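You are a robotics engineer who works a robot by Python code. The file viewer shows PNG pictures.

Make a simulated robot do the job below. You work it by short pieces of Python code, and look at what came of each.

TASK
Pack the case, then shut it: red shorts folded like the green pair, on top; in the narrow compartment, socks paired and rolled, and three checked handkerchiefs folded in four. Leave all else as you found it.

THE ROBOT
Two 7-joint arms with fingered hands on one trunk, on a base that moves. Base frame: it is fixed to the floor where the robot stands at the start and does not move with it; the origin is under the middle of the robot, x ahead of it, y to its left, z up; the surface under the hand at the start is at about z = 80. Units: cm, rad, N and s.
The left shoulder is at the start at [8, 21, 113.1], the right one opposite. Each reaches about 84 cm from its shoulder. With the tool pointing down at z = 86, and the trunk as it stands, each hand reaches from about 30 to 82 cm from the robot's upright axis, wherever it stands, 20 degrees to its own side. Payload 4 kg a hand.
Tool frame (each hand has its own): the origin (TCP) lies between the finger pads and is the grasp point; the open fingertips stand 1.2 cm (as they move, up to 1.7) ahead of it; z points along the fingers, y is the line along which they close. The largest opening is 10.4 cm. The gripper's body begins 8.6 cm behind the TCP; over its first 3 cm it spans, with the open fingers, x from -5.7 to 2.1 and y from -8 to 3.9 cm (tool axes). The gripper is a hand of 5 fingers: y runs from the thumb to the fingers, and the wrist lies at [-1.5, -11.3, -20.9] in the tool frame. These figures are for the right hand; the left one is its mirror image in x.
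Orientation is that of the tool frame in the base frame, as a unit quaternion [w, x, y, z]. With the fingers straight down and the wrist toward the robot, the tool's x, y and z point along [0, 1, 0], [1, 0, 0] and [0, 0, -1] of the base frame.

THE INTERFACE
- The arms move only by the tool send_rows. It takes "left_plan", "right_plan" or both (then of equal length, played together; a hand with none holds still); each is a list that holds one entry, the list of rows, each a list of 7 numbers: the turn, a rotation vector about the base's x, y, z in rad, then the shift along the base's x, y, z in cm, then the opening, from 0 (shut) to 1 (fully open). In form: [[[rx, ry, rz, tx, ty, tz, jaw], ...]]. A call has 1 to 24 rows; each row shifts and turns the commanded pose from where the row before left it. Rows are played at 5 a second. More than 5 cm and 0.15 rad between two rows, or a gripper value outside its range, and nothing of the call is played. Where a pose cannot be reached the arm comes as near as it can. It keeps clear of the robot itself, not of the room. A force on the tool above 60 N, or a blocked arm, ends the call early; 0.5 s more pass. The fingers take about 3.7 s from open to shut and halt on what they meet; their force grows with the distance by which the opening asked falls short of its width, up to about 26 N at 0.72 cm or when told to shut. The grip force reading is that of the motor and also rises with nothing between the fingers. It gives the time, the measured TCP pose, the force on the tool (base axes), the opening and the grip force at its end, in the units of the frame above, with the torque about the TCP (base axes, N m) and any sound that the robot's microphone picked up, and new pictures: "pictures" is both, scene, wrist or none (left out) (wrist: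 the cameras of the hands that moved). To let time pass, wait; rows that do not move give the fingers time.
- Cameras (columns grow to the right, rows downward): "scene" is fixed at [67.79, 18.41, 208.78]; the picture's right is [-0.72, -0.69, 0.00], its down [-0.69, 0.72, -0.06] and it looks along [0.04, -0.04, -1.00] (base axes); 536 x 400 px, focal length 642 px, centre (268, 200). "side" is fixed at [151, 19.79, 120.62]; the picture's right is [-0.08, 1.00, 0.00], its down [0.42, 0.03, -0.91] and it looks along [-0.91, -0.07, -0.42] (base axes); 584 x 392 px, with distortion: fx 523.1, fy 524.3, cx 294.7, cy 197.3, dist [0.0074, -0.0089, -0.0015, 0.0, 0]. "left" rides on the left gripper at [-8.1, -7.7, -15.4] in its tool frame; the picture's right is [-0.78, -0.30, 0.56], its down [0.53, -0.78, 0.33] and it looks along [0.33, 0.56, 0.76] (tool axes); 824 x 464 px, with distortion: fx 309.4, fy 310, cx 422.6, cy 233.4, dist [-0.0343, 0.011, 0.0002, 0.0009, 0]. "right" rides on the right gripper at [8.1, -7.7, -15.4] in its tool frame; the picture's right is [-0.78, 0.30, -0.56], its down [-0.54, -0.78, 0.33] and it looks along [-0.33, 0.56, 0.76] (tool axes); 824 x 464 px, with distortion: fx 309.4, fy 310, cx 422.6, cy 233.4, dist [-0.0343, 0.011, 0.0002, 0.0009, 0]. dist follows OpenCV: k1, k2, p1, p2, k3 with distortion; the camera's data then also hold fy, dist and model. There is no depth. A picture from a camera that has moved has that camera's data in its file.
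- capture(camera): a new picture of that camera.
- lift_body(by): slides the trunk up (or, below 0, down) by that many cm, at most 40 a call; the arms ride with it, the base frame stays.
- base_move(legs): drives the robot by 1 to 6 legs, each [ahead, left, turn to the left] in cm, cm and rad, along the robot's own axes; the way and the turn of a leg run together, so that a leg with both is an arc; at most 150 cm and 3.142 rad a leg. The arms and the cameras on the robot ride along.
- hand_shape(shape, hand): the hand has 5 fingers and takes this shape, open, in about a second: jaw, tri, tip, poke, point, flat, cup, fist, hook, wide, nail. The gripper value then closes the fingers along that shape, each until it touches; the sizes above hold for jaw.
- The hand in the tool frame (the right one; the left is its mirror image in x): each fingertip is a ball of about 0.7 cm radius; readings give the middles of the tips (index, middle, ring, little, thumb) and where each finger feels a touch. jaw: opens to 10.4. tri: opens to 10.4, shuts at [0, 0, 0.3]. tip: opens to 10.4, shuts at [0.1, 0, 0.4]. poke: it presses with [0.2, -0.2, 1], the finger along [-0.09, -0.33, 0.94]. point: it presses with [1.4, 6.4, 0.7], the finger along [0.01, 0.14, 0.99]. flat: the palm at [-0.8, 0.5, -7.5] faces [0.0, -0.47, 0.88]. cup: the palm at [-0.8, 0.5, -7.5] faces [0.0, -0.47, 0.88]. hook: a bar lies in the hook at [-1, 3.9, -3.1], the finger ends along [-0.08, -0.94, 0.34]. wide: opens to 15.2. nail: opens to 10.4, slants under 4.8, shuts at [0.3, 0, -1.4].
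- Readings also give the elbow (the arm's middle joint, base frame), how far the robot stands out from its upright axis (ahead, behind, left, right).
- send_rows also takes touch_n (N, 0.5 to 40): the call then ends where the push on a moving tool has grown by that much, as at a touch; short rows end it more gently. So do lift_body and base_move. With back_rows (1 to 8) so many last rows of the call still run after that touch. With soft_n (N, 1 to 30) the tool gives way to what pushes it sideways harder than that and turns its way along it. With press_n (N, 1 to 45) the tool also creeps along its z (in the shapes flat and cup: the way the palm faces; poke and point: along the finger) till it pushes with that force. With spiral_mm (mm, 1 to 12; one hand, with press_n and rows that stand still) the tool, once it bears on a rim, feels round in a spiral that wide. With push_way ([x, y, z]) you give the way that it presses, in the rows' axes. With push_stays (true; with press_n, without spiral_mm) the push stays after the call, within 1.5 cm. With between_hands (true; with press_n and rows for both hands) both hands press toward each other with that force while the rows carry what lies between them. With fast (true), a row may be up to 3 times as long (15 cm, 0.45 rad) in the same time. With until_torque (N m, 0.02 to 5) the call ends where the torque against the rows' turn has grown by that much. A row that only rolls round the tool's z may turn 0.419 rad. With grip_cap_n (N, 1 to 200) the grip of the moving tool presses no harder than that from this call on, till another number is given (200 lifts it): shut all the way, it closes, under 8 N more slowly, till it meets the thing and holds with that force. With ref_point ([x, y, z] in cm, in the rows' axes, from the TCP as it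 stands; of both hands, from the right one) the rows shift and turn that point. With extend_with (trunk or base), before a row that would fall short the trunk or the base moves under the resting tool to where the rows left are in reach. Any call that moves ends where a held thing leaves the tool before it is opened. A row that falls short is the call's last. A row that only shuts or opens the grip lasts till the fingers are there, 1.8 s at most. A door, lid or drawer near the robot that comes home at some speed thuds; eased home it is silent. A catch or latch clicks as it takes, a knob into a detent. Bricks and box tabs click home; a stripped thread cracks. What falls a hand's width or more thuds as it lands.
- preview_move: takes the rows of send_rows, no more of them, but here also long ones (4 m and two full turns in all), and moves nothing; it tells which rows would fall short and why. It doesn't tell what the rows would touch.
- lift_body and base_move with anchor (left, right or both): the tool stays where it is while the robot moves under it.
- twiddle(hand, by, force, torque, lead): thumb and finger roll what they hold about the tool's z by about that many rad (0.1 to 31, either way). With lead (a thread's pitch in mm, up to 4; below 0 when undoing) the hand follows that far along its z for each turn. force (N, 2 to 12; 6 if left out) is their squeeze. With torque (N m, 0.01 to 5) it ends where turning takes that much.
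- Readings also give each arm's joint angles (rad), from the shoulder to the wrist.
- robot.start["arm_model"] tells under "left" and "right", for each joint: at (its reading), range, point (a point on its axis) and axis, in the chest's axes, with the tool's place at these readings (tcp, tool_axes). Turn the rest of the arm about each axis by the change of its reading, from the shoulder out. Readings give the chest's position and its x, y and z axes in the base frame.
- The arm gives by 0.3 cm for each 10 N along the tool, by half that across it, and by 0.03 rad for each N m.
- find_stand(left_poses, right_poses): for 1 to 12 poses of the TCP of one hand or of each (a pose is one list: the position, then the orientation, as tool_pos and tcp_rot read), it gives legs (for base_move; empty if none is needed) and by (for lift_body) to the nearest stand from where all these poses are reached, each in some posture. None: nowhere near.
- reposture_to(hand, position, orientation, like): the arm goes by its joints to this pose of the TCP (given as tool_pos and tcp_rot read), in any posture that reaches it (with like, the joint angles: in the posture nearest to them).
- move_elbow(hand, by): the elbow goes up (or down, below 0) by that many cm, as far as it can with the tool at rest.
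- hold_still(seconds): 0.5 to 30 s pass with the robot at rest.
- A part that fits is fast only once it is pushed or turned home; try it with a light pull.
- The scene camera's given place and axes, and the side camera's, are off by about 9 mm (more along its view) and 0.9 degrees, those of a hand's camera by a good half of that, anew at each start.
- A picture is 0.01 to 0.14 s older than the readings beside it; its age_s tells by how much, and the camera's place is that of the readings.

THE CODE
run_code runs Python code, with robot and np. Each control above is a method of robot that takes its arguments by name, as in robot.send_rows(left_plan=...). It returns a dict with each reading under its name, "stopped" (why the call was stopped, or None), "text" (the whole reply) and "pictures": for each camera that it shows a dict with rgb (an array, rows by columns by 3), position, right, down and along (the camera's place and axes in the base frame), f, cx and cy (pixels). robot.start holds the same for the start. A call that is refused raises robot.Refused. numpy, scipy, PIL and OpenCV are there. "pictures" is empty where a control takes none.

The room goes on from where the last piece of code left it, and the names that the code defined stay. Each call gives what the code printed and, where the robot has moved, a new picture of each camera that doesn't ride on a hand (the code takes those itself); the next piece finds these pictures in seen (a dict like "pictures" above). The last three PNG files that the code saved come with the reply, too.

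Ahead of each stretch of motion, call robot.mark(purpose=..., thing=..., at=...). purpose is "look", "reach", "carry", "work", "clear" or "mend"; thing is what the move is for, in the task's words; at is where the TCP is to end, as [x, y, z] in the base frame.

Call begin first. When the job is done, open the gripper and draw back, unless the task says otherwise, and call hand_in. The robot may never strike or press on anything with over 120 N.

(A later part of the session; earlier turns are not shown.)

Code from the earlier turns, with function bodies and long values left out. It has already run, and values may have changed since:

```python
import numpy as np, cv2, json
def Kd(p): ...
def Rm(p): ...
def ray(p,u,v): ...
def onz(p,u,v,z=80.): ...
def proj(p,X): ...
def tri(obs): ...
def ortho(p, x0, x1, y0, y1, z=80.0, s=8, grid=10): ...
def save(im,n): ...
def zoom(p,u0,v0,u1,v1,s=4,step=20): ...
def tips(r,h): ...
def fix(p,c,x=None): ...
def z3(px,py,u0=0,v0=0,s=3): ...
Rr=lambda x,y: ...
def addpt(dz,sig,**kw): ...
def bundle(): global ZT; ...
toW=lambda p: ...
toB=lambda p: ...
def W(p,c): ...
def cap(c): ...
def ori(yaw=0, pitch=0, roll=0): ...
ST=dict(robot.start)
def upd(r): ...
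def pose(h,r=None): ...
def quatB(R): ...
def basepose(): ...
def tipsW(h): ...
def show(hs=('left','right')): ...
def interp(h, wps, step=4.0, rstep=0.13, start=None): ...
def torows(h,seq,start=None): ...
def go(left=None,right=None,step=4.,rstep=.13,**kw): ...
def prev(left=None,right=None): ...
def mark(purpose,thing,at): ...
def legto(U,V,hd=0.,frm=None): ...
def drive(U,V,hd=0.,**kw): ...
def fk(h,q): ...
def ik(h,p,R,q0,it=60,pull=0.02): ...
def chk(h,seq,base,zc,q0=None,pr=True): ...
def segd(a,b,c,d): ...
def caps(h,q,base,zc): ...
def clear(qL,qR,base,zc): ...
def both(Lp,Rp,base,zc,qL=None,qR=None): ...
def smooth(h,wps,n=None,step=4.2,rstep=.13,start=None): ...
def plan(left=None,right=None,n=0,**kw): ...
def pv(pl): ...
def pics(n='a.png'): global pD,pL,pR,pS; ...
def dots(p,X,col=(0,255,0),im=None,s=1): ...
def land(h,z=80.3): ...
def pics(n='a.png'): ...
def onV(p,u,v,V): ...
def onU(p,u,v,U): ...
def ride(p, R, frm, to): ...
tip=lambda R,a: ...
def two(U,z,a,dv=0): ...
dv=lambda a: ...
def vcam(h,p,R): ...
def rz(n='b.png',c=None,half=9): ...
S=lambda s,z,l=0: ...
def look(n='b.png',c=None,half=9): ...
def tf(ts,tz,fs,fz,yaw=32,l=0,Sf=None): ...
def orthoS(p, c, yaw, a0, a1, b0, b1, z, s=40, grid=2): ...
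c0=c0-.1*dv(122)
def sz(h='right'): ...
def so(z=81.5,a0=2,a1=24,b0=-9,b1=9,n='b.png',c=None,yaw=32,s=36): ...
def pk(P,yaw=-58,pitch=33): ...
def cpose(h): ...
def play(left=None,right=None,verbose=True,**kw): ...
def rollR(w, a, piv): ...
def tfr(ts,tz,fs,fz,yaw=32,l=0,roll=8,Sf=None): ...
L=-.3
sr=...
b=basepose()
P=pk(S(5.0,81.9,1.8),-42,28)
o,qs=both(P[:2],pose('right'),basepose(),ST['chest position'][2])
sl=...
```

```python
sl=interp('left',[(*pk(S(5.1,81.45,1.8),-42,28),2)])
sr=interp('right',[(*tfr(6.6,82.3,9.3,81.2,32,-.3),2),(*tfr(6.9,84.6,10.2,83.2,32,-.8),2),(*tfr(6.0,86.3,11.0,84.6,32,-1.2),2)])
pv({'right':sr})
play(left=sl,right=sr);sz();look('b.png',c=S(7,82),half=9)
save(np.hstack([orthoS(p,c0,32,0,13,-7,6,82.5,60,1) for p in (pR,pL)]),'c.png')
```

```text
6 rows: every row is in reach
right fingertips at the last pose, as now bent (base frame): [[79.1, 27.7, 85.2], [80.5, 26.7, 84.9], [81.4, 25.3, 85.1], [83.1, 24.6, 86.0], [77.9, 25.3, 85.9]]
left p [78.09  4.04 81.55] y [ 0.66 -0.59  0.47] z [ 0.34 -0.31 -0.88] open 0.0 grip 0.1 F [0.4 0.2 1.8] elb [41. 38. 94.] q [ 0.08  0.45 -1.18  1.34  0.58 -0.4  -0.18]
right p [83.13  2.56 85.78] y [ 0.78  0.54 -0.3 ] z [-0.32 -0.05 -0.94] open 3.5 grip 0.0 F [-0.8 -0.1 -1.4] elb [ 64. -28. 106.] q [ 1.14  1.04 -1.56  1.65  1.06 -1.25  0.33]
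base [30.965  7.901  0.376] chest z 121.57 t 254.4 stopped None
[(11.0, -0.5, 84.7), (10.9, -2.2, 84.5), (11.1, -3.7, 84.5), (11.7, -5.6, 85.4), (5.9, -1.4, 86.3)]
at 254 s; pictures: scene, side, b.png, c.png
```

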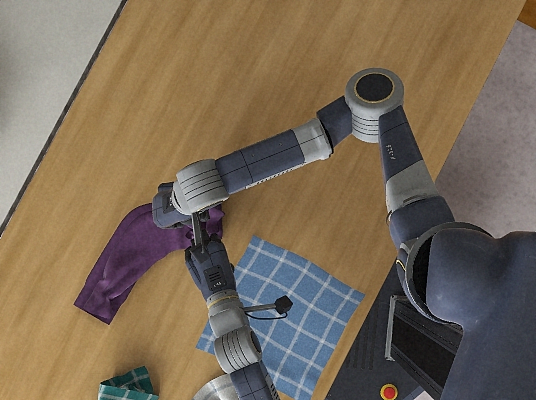

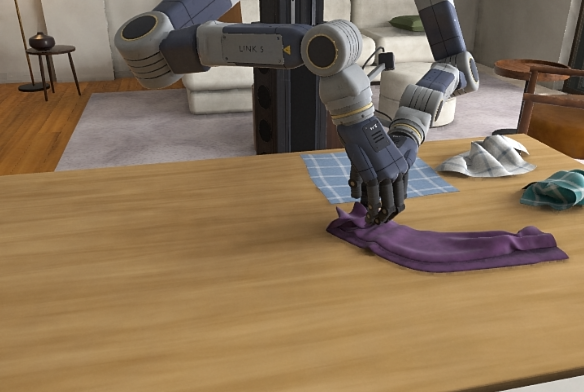

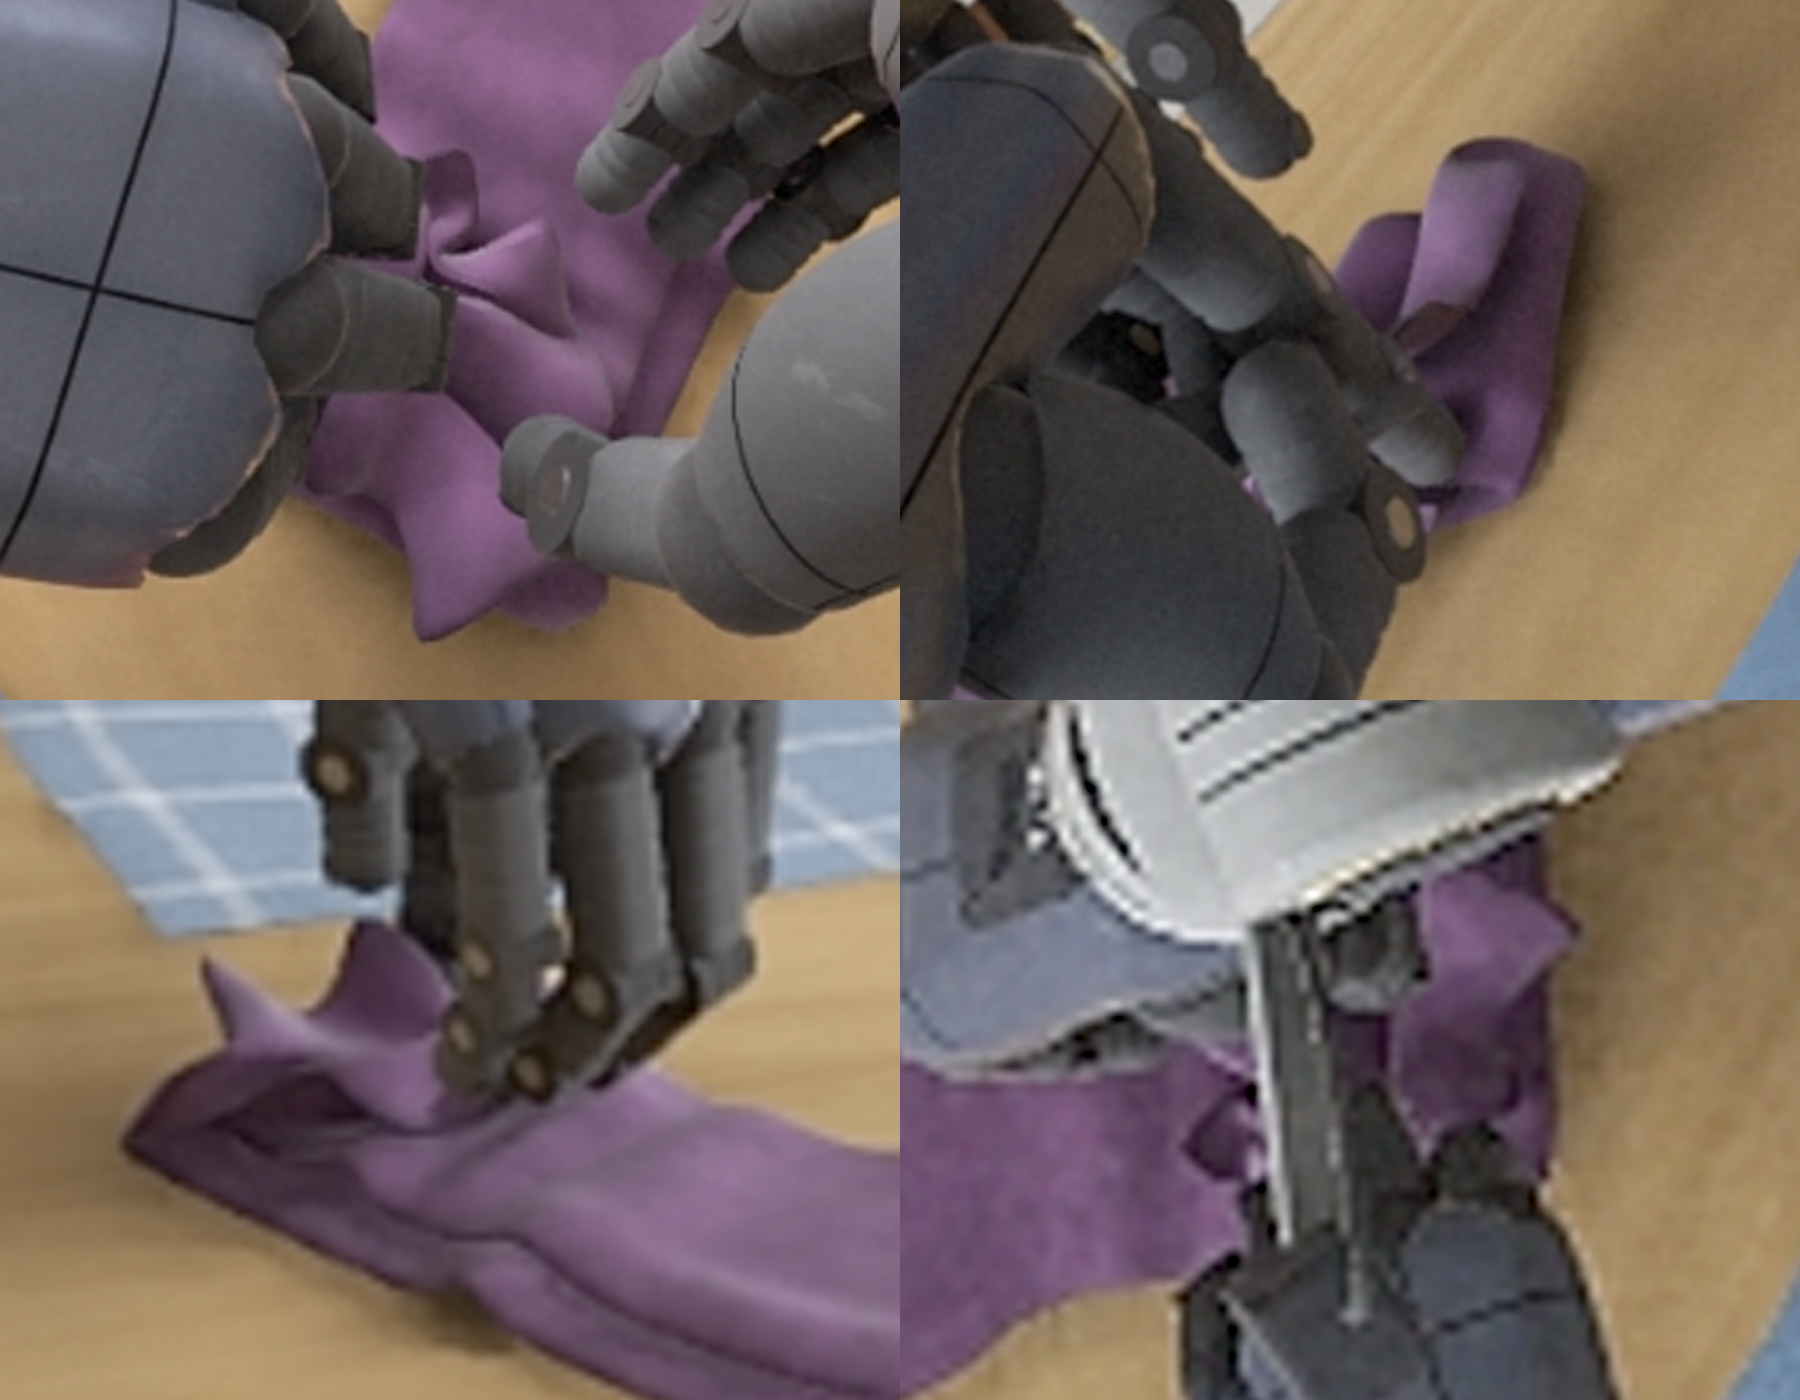

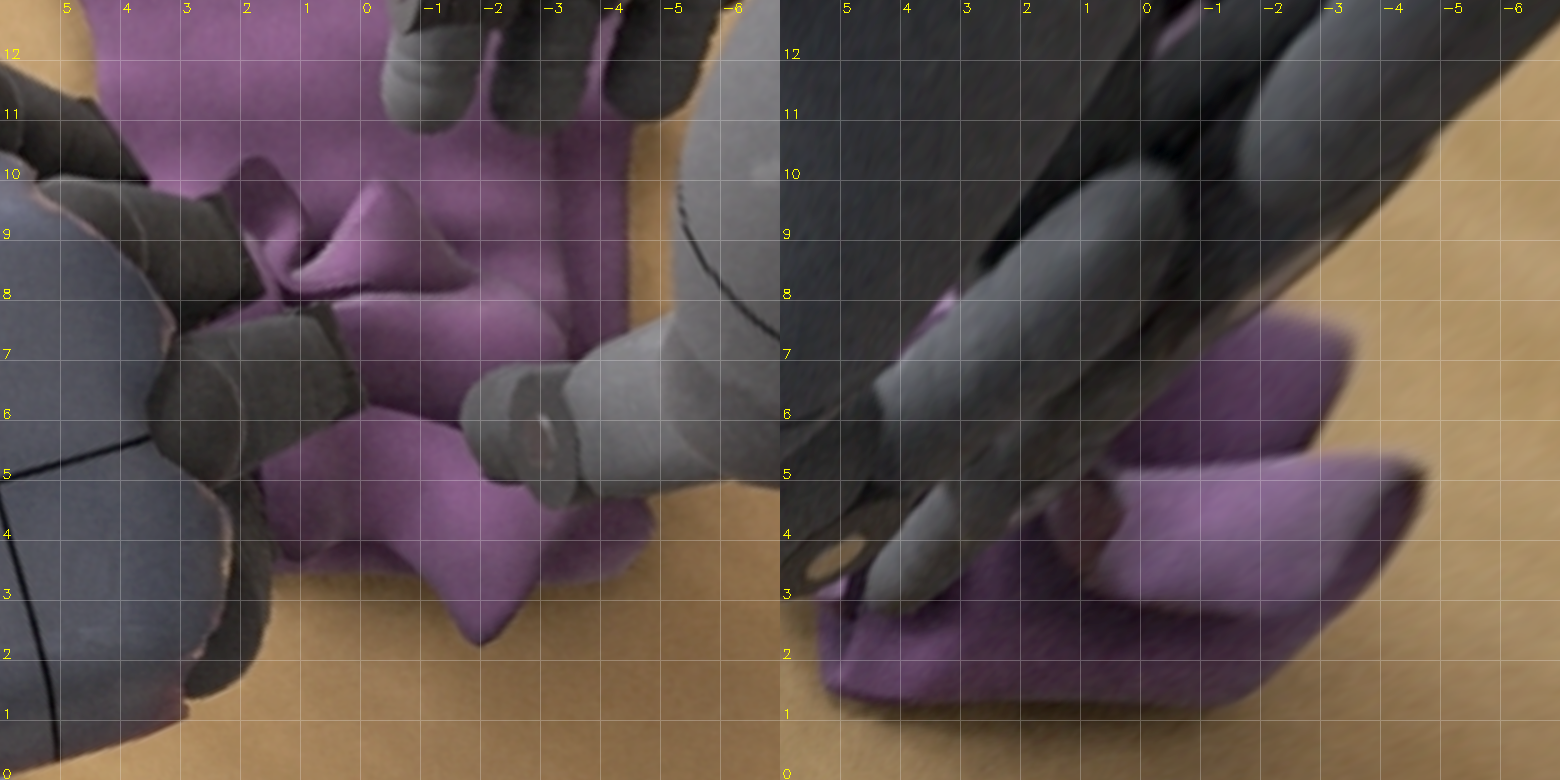

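```python
L=-1.0
sr=interp('right',[(*tfr(2.0,86.0,10.2,83.6,32,L),3),(*tfr(1.0,83.0,9.9,82.0,32,L),3),(*tfr(1.6,80.85,9.8,81.3,32,L),3),(*tfr(4.4,80.85,9.8,81.3,32,L),5)])
pv({'right':sr})
play(right=sr);sz();look('b.png',c=S(6.5,82),half=9)
```

```text
14 rows: every row is in reach
right fingertips at the last pose, as now bent (base frame): [[79.0, 27.8, 81.4], [80.3, 26.7, 81.1], [81.6, 25.7, 81.3], [82.9, 24.6, 82.3], [75.9, 23.5, 80.8]]
| right_touch: [-, -, -, -, [-0.56, -3.56, 1.23]]
right p [81.74  1.96 81.61] y [0.85 0.51 0.11] z [ 0.02  0.18 -0.98] open 4.42 grip 1.5 F [-1.6 -1.4  2.7] elb [ 51. -29. 100.] q [ 1.66  0.77 -1.92  1.84  0.7  -0.77  0.23]
base [30.965  7.901  0.376] chest z 121.53 t 257.7 stopped None
[(9.8, -0.4, 81.6), (9.8, -2.1, 81.5), (9.8, -3.7, 81.6), (11.2, -5.7, 82.6), (3.8, -0.9, 81.0)]
at 258 s; pictures: scene, side, b.png
```

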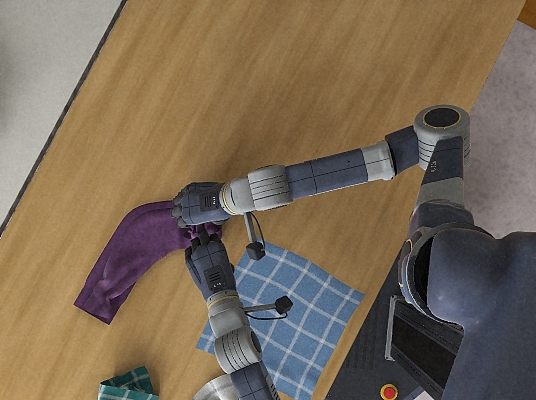

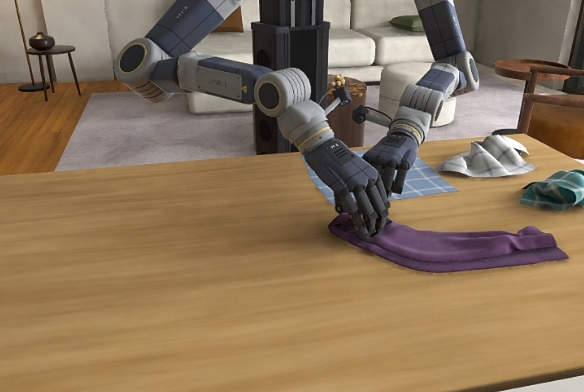

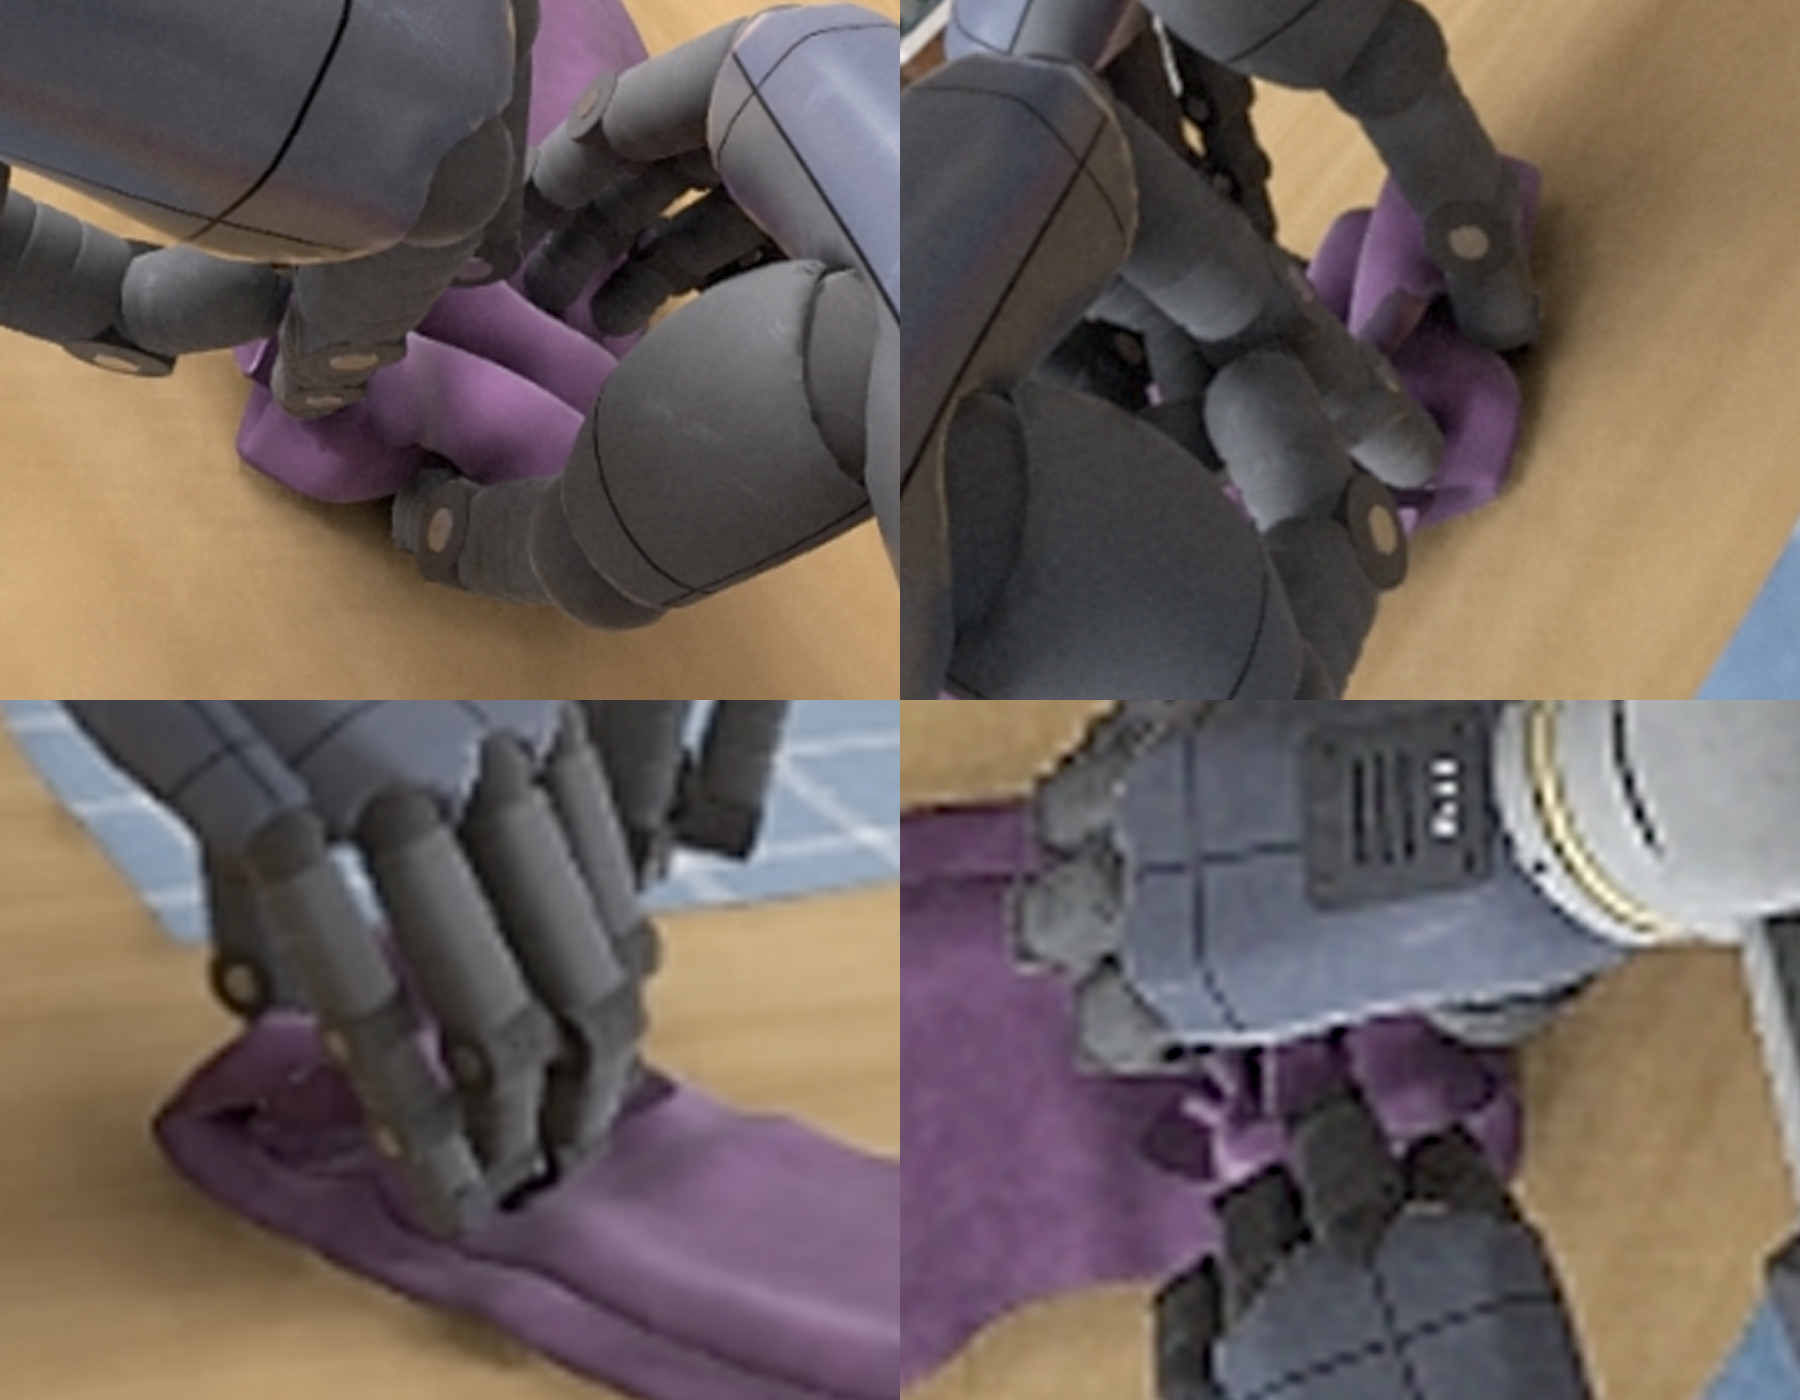

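```python
L=-1.3
sr=interp('right',[(*tfr(3.2,82.3,10.4,82.8,32,L),2),(*tfr(4.6,83.1,11.5,83.9,32,L),2),(*tfr(6.3,83.0,12.2,84,32,L),2),(*tfr(7.9,82.9,12.8,84,32,L),2)])
play(right=sr);sz();look('b.png',c=S(7,82),half=9)
save(np.hstack([orthoS(p,c0,32,0,13,-7,6,82.5,60,1) for p in (pR,pL)]),'c.png')
```

```text
right p [84.68  3.36 83.52] y [0.84 0.49 0.23] z [ 0.13  0.24 -0.96] open 3.65 grip 0.1 F [ 1.4 -0.3  0.5] elb [ 51. -29.  99.] q [ 1.63  0.73 -1.86  1.81  0.68 -0.67  0.21]
base [30.965  7.901  0.376] chest z 121.53 t 259.8 stopped None
[(12.9, -0.8, 83.8), (13.0, -2.6, 83.6), (12.6, -4.0, 83.6), (12.6, -5.9, 84.7), (8.0, -1.3, 82.6)]
at 260 s; pictures: scene, side, b.png, c.png
```

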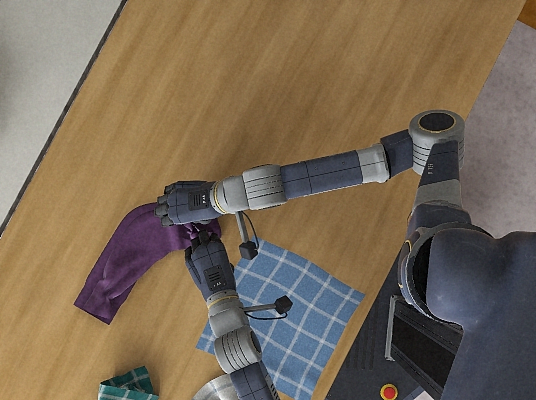

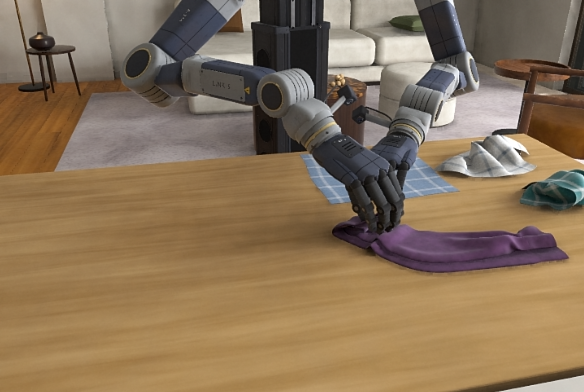

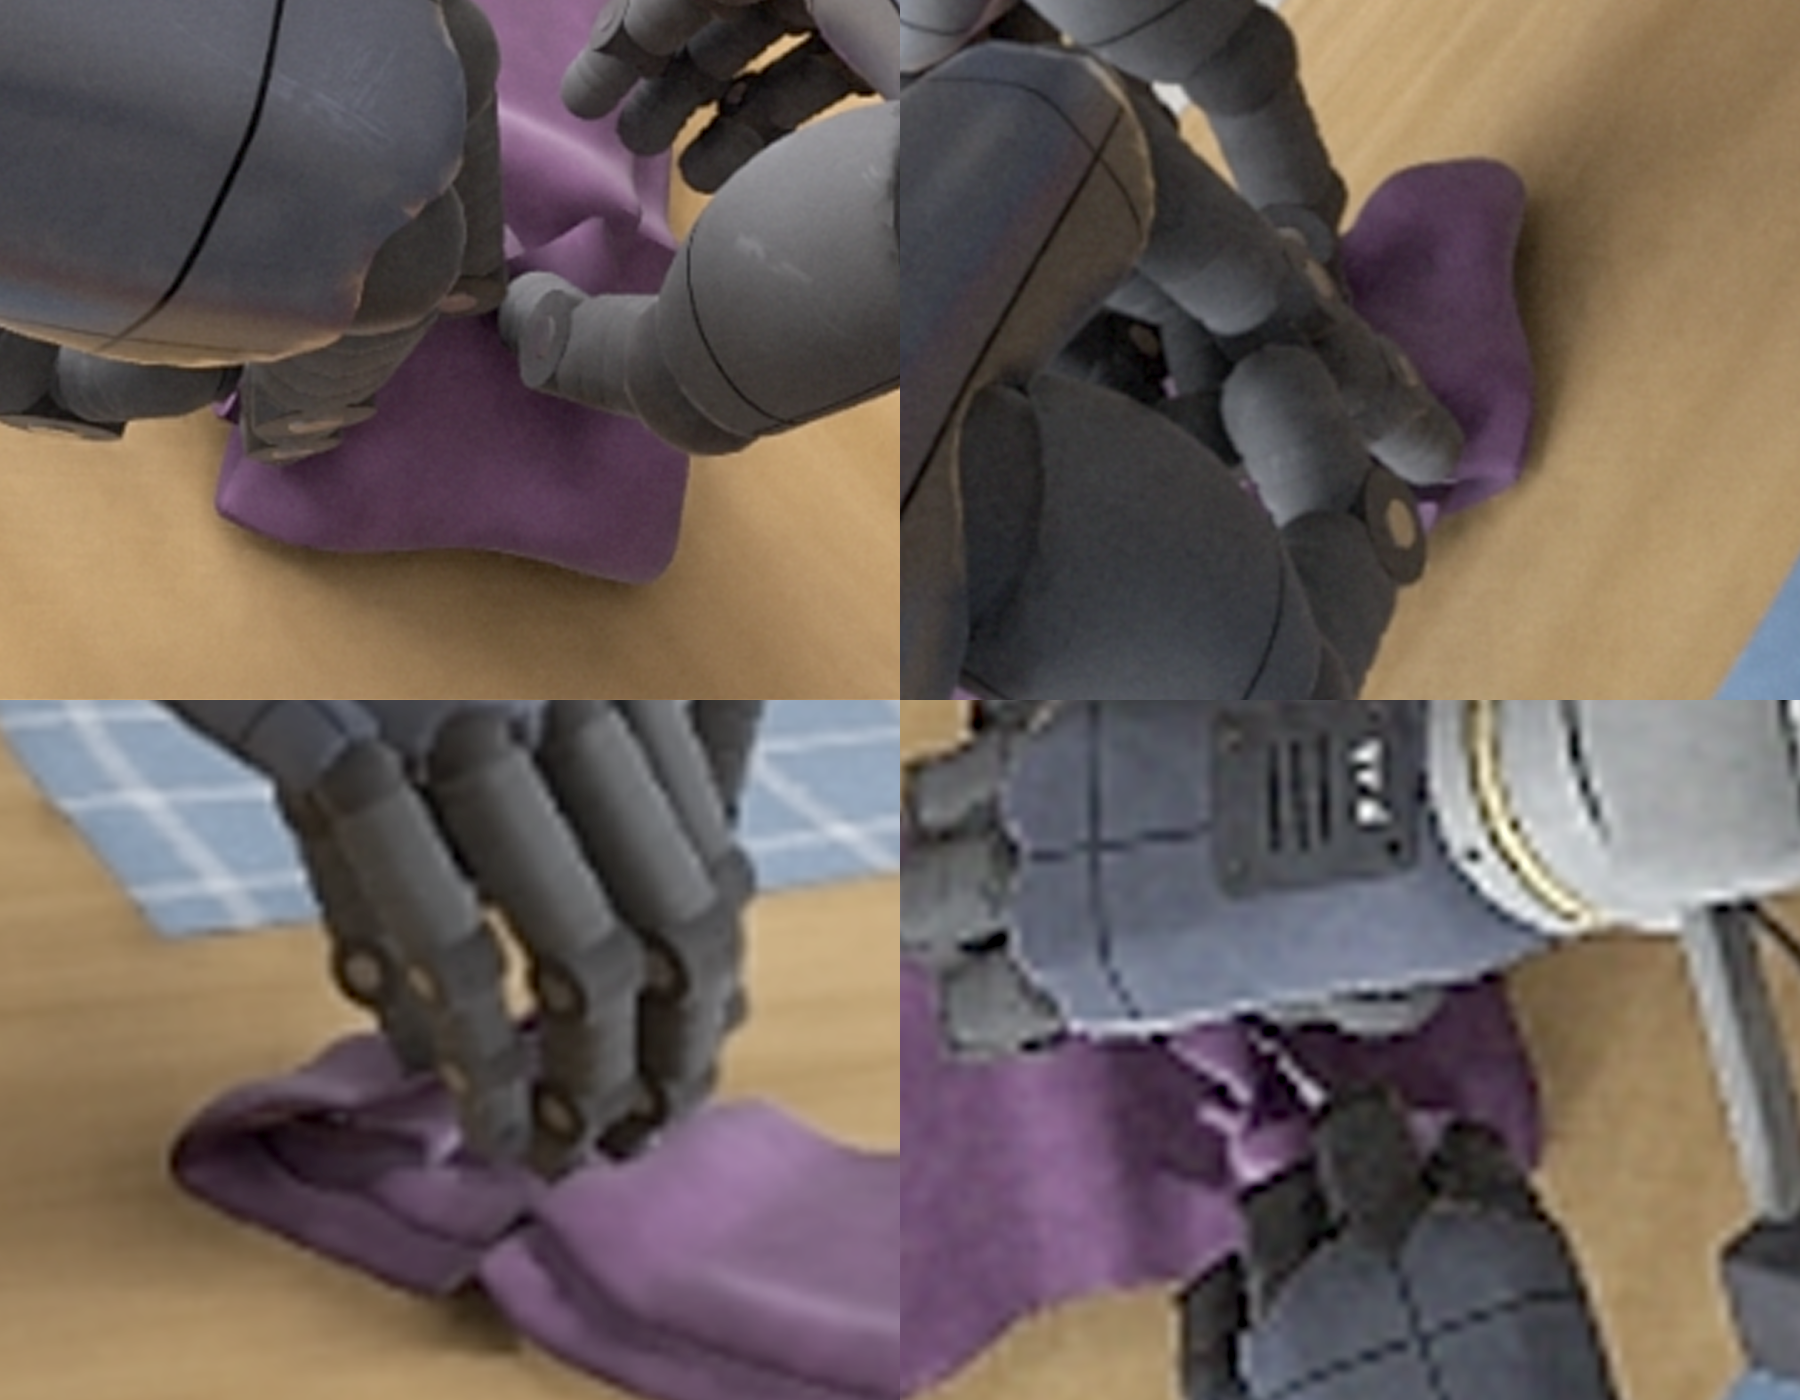

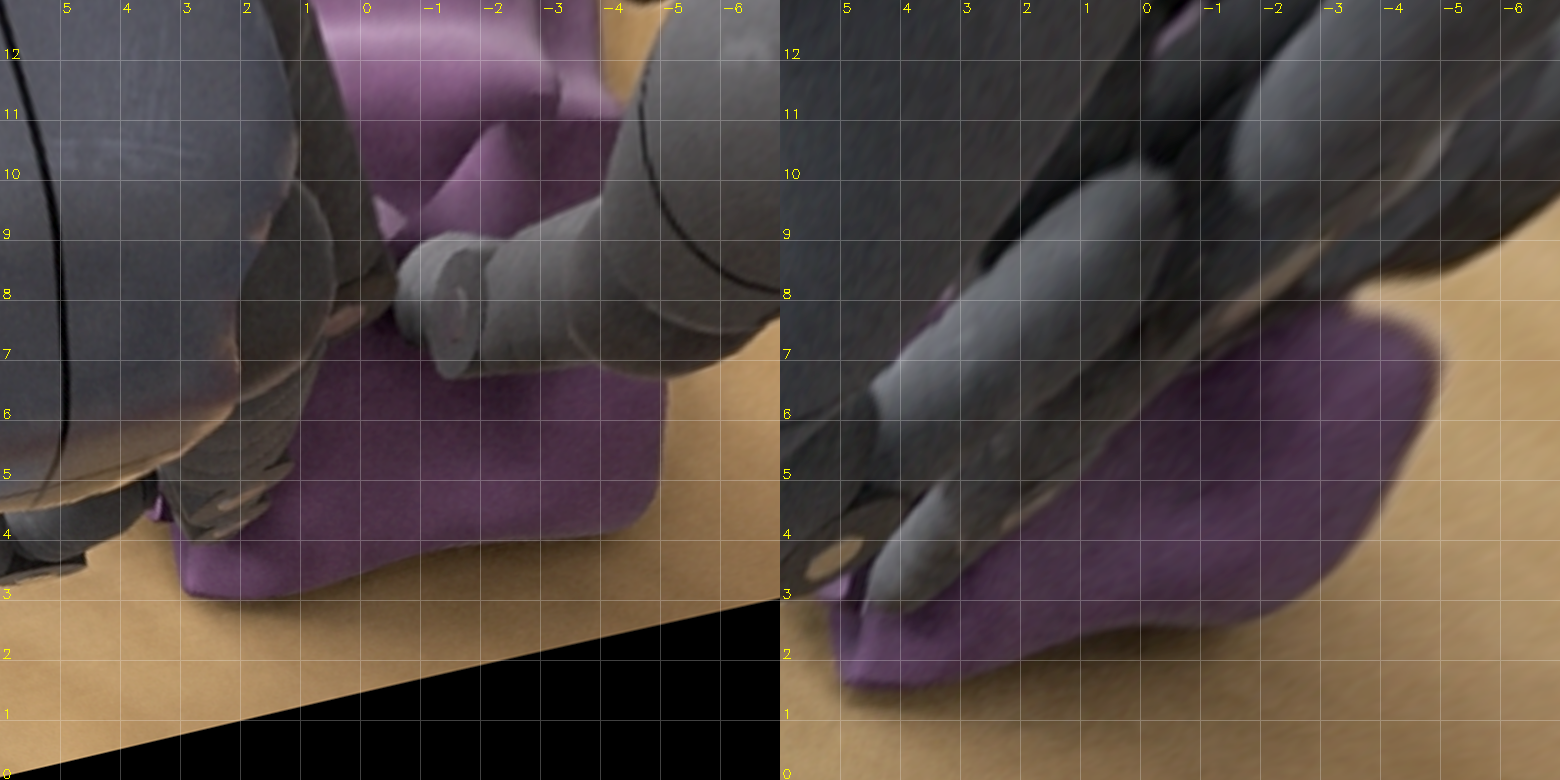

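```python
L=-1.1
sr=interp('right',[(*tfr(7.8,85.3,12.0,85.0,32,L),2),(*tfr(4.5,85.6,9.8,84.2,32,L),2),(*tfr(2.0,84.4,9.6,82.3,32,L),3),(*tfr(2.2,80.95,9.6,81.55,32,L),4),(*tfr(3.8,80.95,9.6,81.55,32,L),2)])
p0=cpose('left');hold=(p0[0],p0[1],1.)
sl=[hold]*9+smooth('left',[pk(S(5,84.5,2.6),-42,28),pk(S(4,86,7),-45,26)],n=4)
play(left=sl,right=sr);sz();look('b.png',c=S(7,82),half=9)
save(np.hstack([orthoS(p,c0,32,0,14,-7,6,82,60,1) for p in (pR,pL)]),'c.png')
```

```text
left p [74.56  7.86 86.06] y [ 0.63 -0.64  0.44] z [ 0.32 -0.31 -0.9 ] open 0.0 grip 0.1 F [-0.3  1.1 -0.3] elb [38. 40. 93.] q [ 0.38  0.4  -1.31  1.62  0.68 -0.64 -0.33]
right p [81.4   1.72 81.58] y [0.85 0.51 0.13] z [ 0.04  0.18 -0.98] open 4.51 grip 7.8 F [-2.1 -0.1  0. ] elb [ 49. -29.  99.] q [ 1.72  0.75 -1.94  1.85  0.69 -0.75  0.19]
base [30.965  7.901  0.376] chest z 121.52 t 263.2 stopped None
[(9.5, -0.5, 81.7), (9.8, -2.1, 81.5), (9.4, -3.8, 81.4), (9.4, -5.5, 82.5), (4.0, -1.0, 80.9)]
at 264 s; pictures: scene, side, b.png, c.png
```

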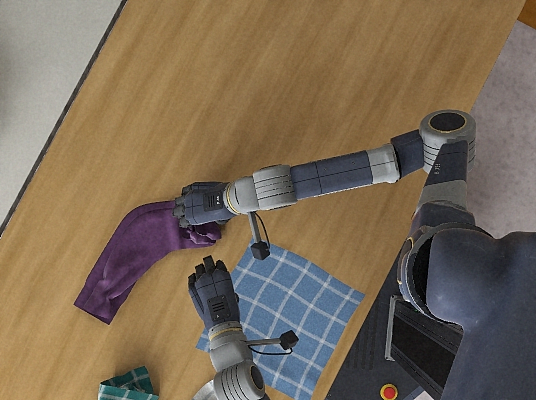

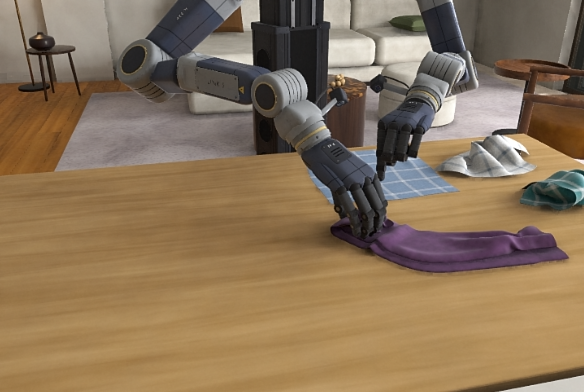

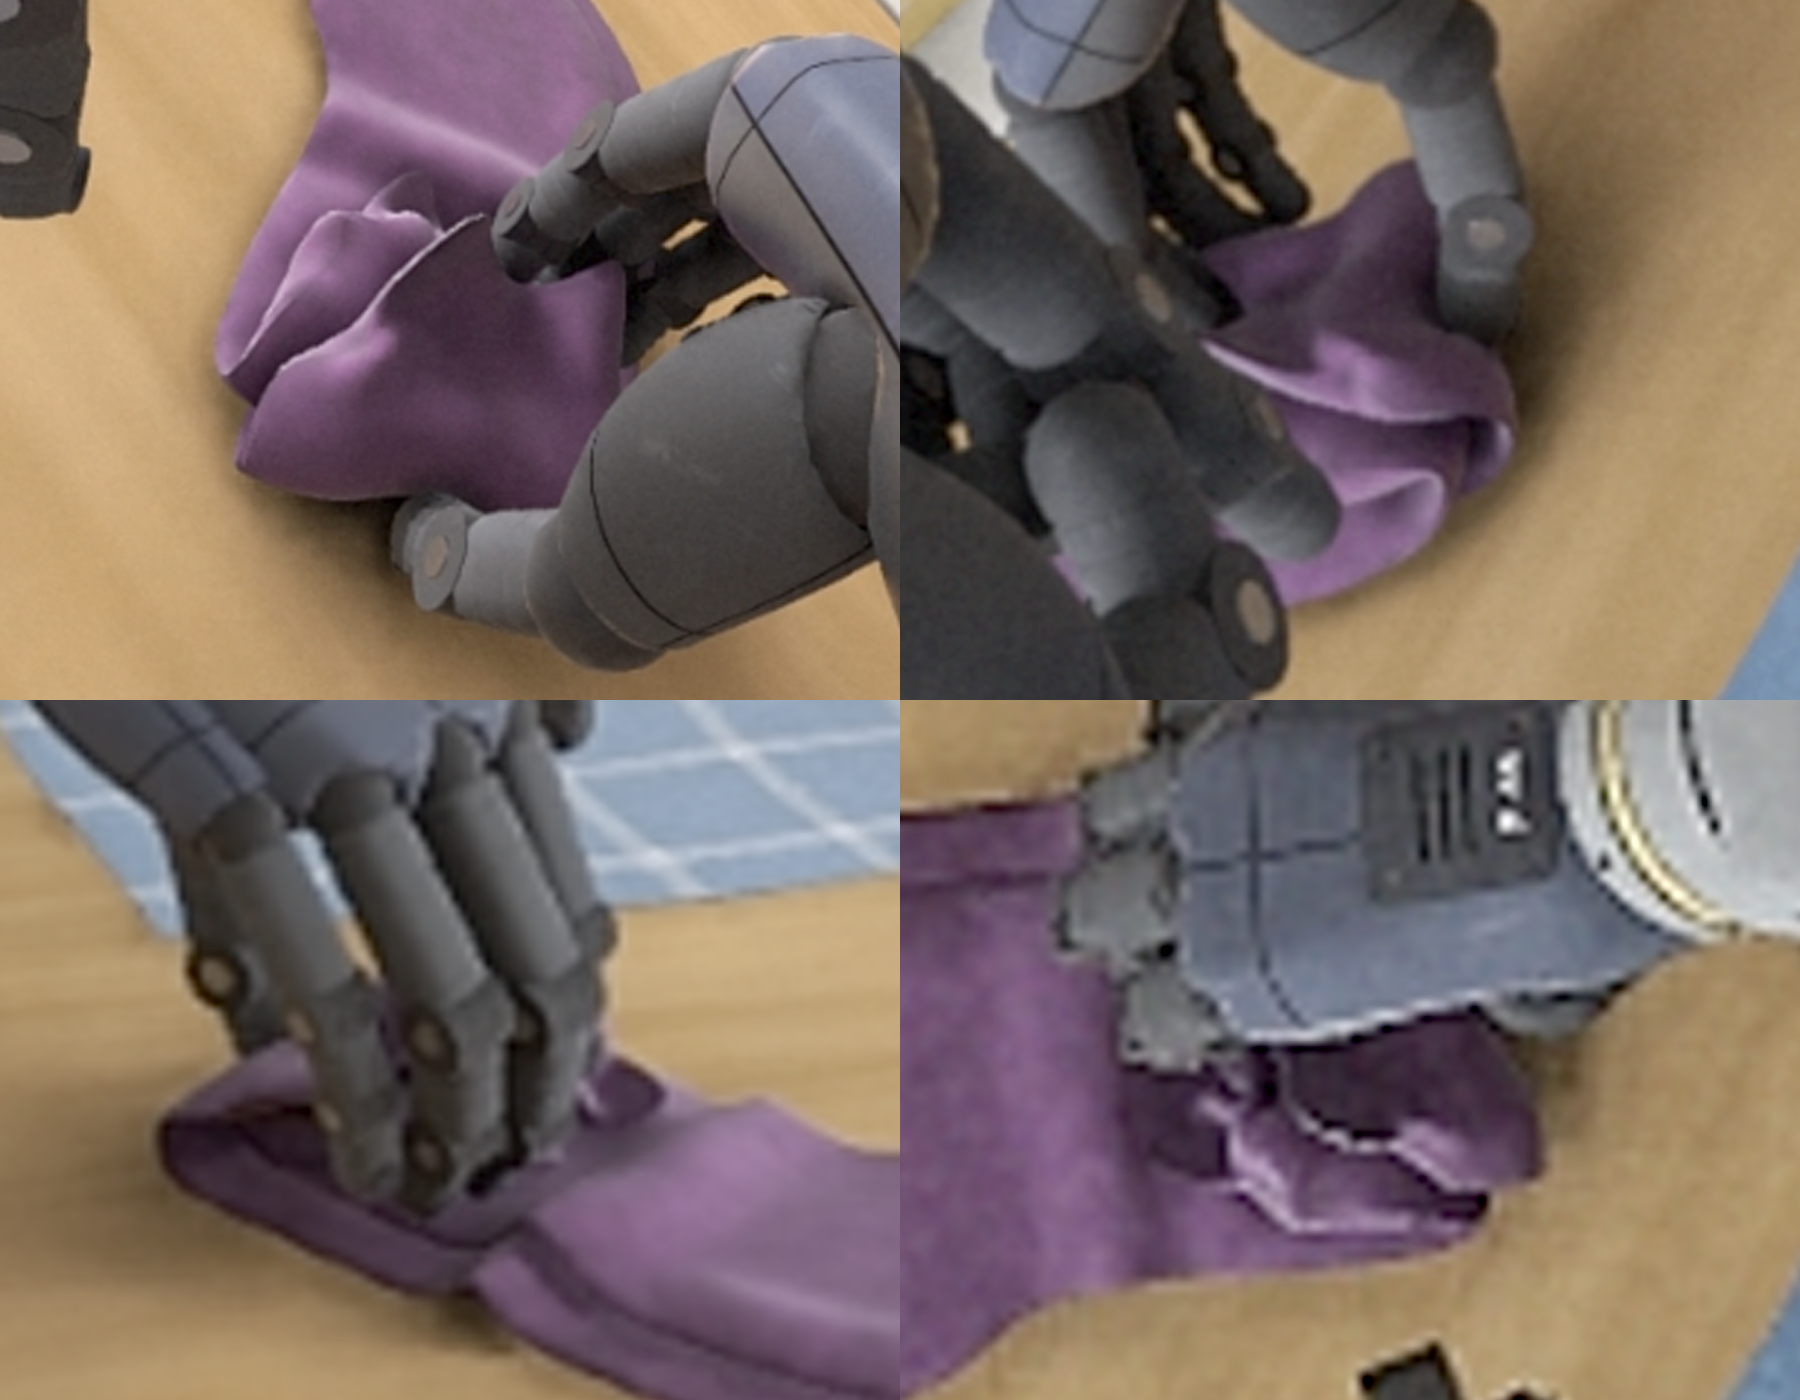

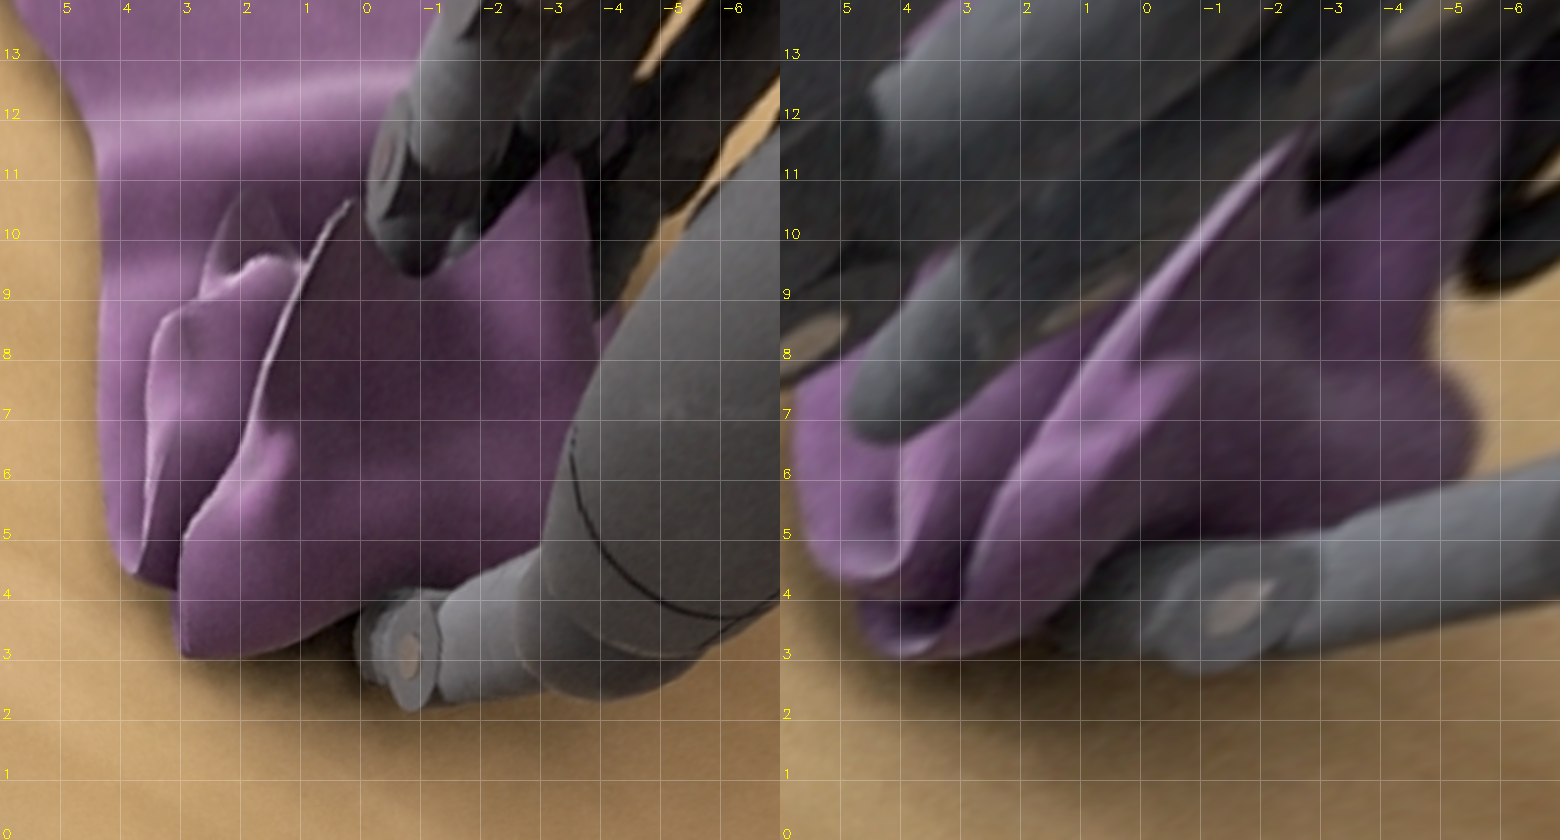

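```python
sr=interp('right',[(*tfr(5.2,80.9,9.6,81.45,32,L),3),(*tfr(6.0,81.5,9.6,81.45,32,L),3),(*tfr(6.7,82.3,9.6,81.5,32,L),3)])
play(right=sr);sz();look('b.png',c=S(7,82),half=8)
```

```text
right p [82.88  2.46 82.24] y [ 0.81  0.54 -0.23] z [-0.27 -0.   -0.96] open 1.68 grip 6.0 F [ 0.1  0.7 -2.5] elb [ 60. -28. 103.] q [ 1.23  0.91 -1.62  1.66  0.93 -1.14  0.29]
base [30.965  7.901  0.376] chest z 121.62 t 266.2 stopped None
[(9.5, -0.5, 81.7), (9.6, -2.2, 81.5), (9.3, -3.8, 81.5), (9.8, -5.6, 82.5), (7.5, -1.1, 82.3)]
at 266 s; pictures: scene, side, b.png
```

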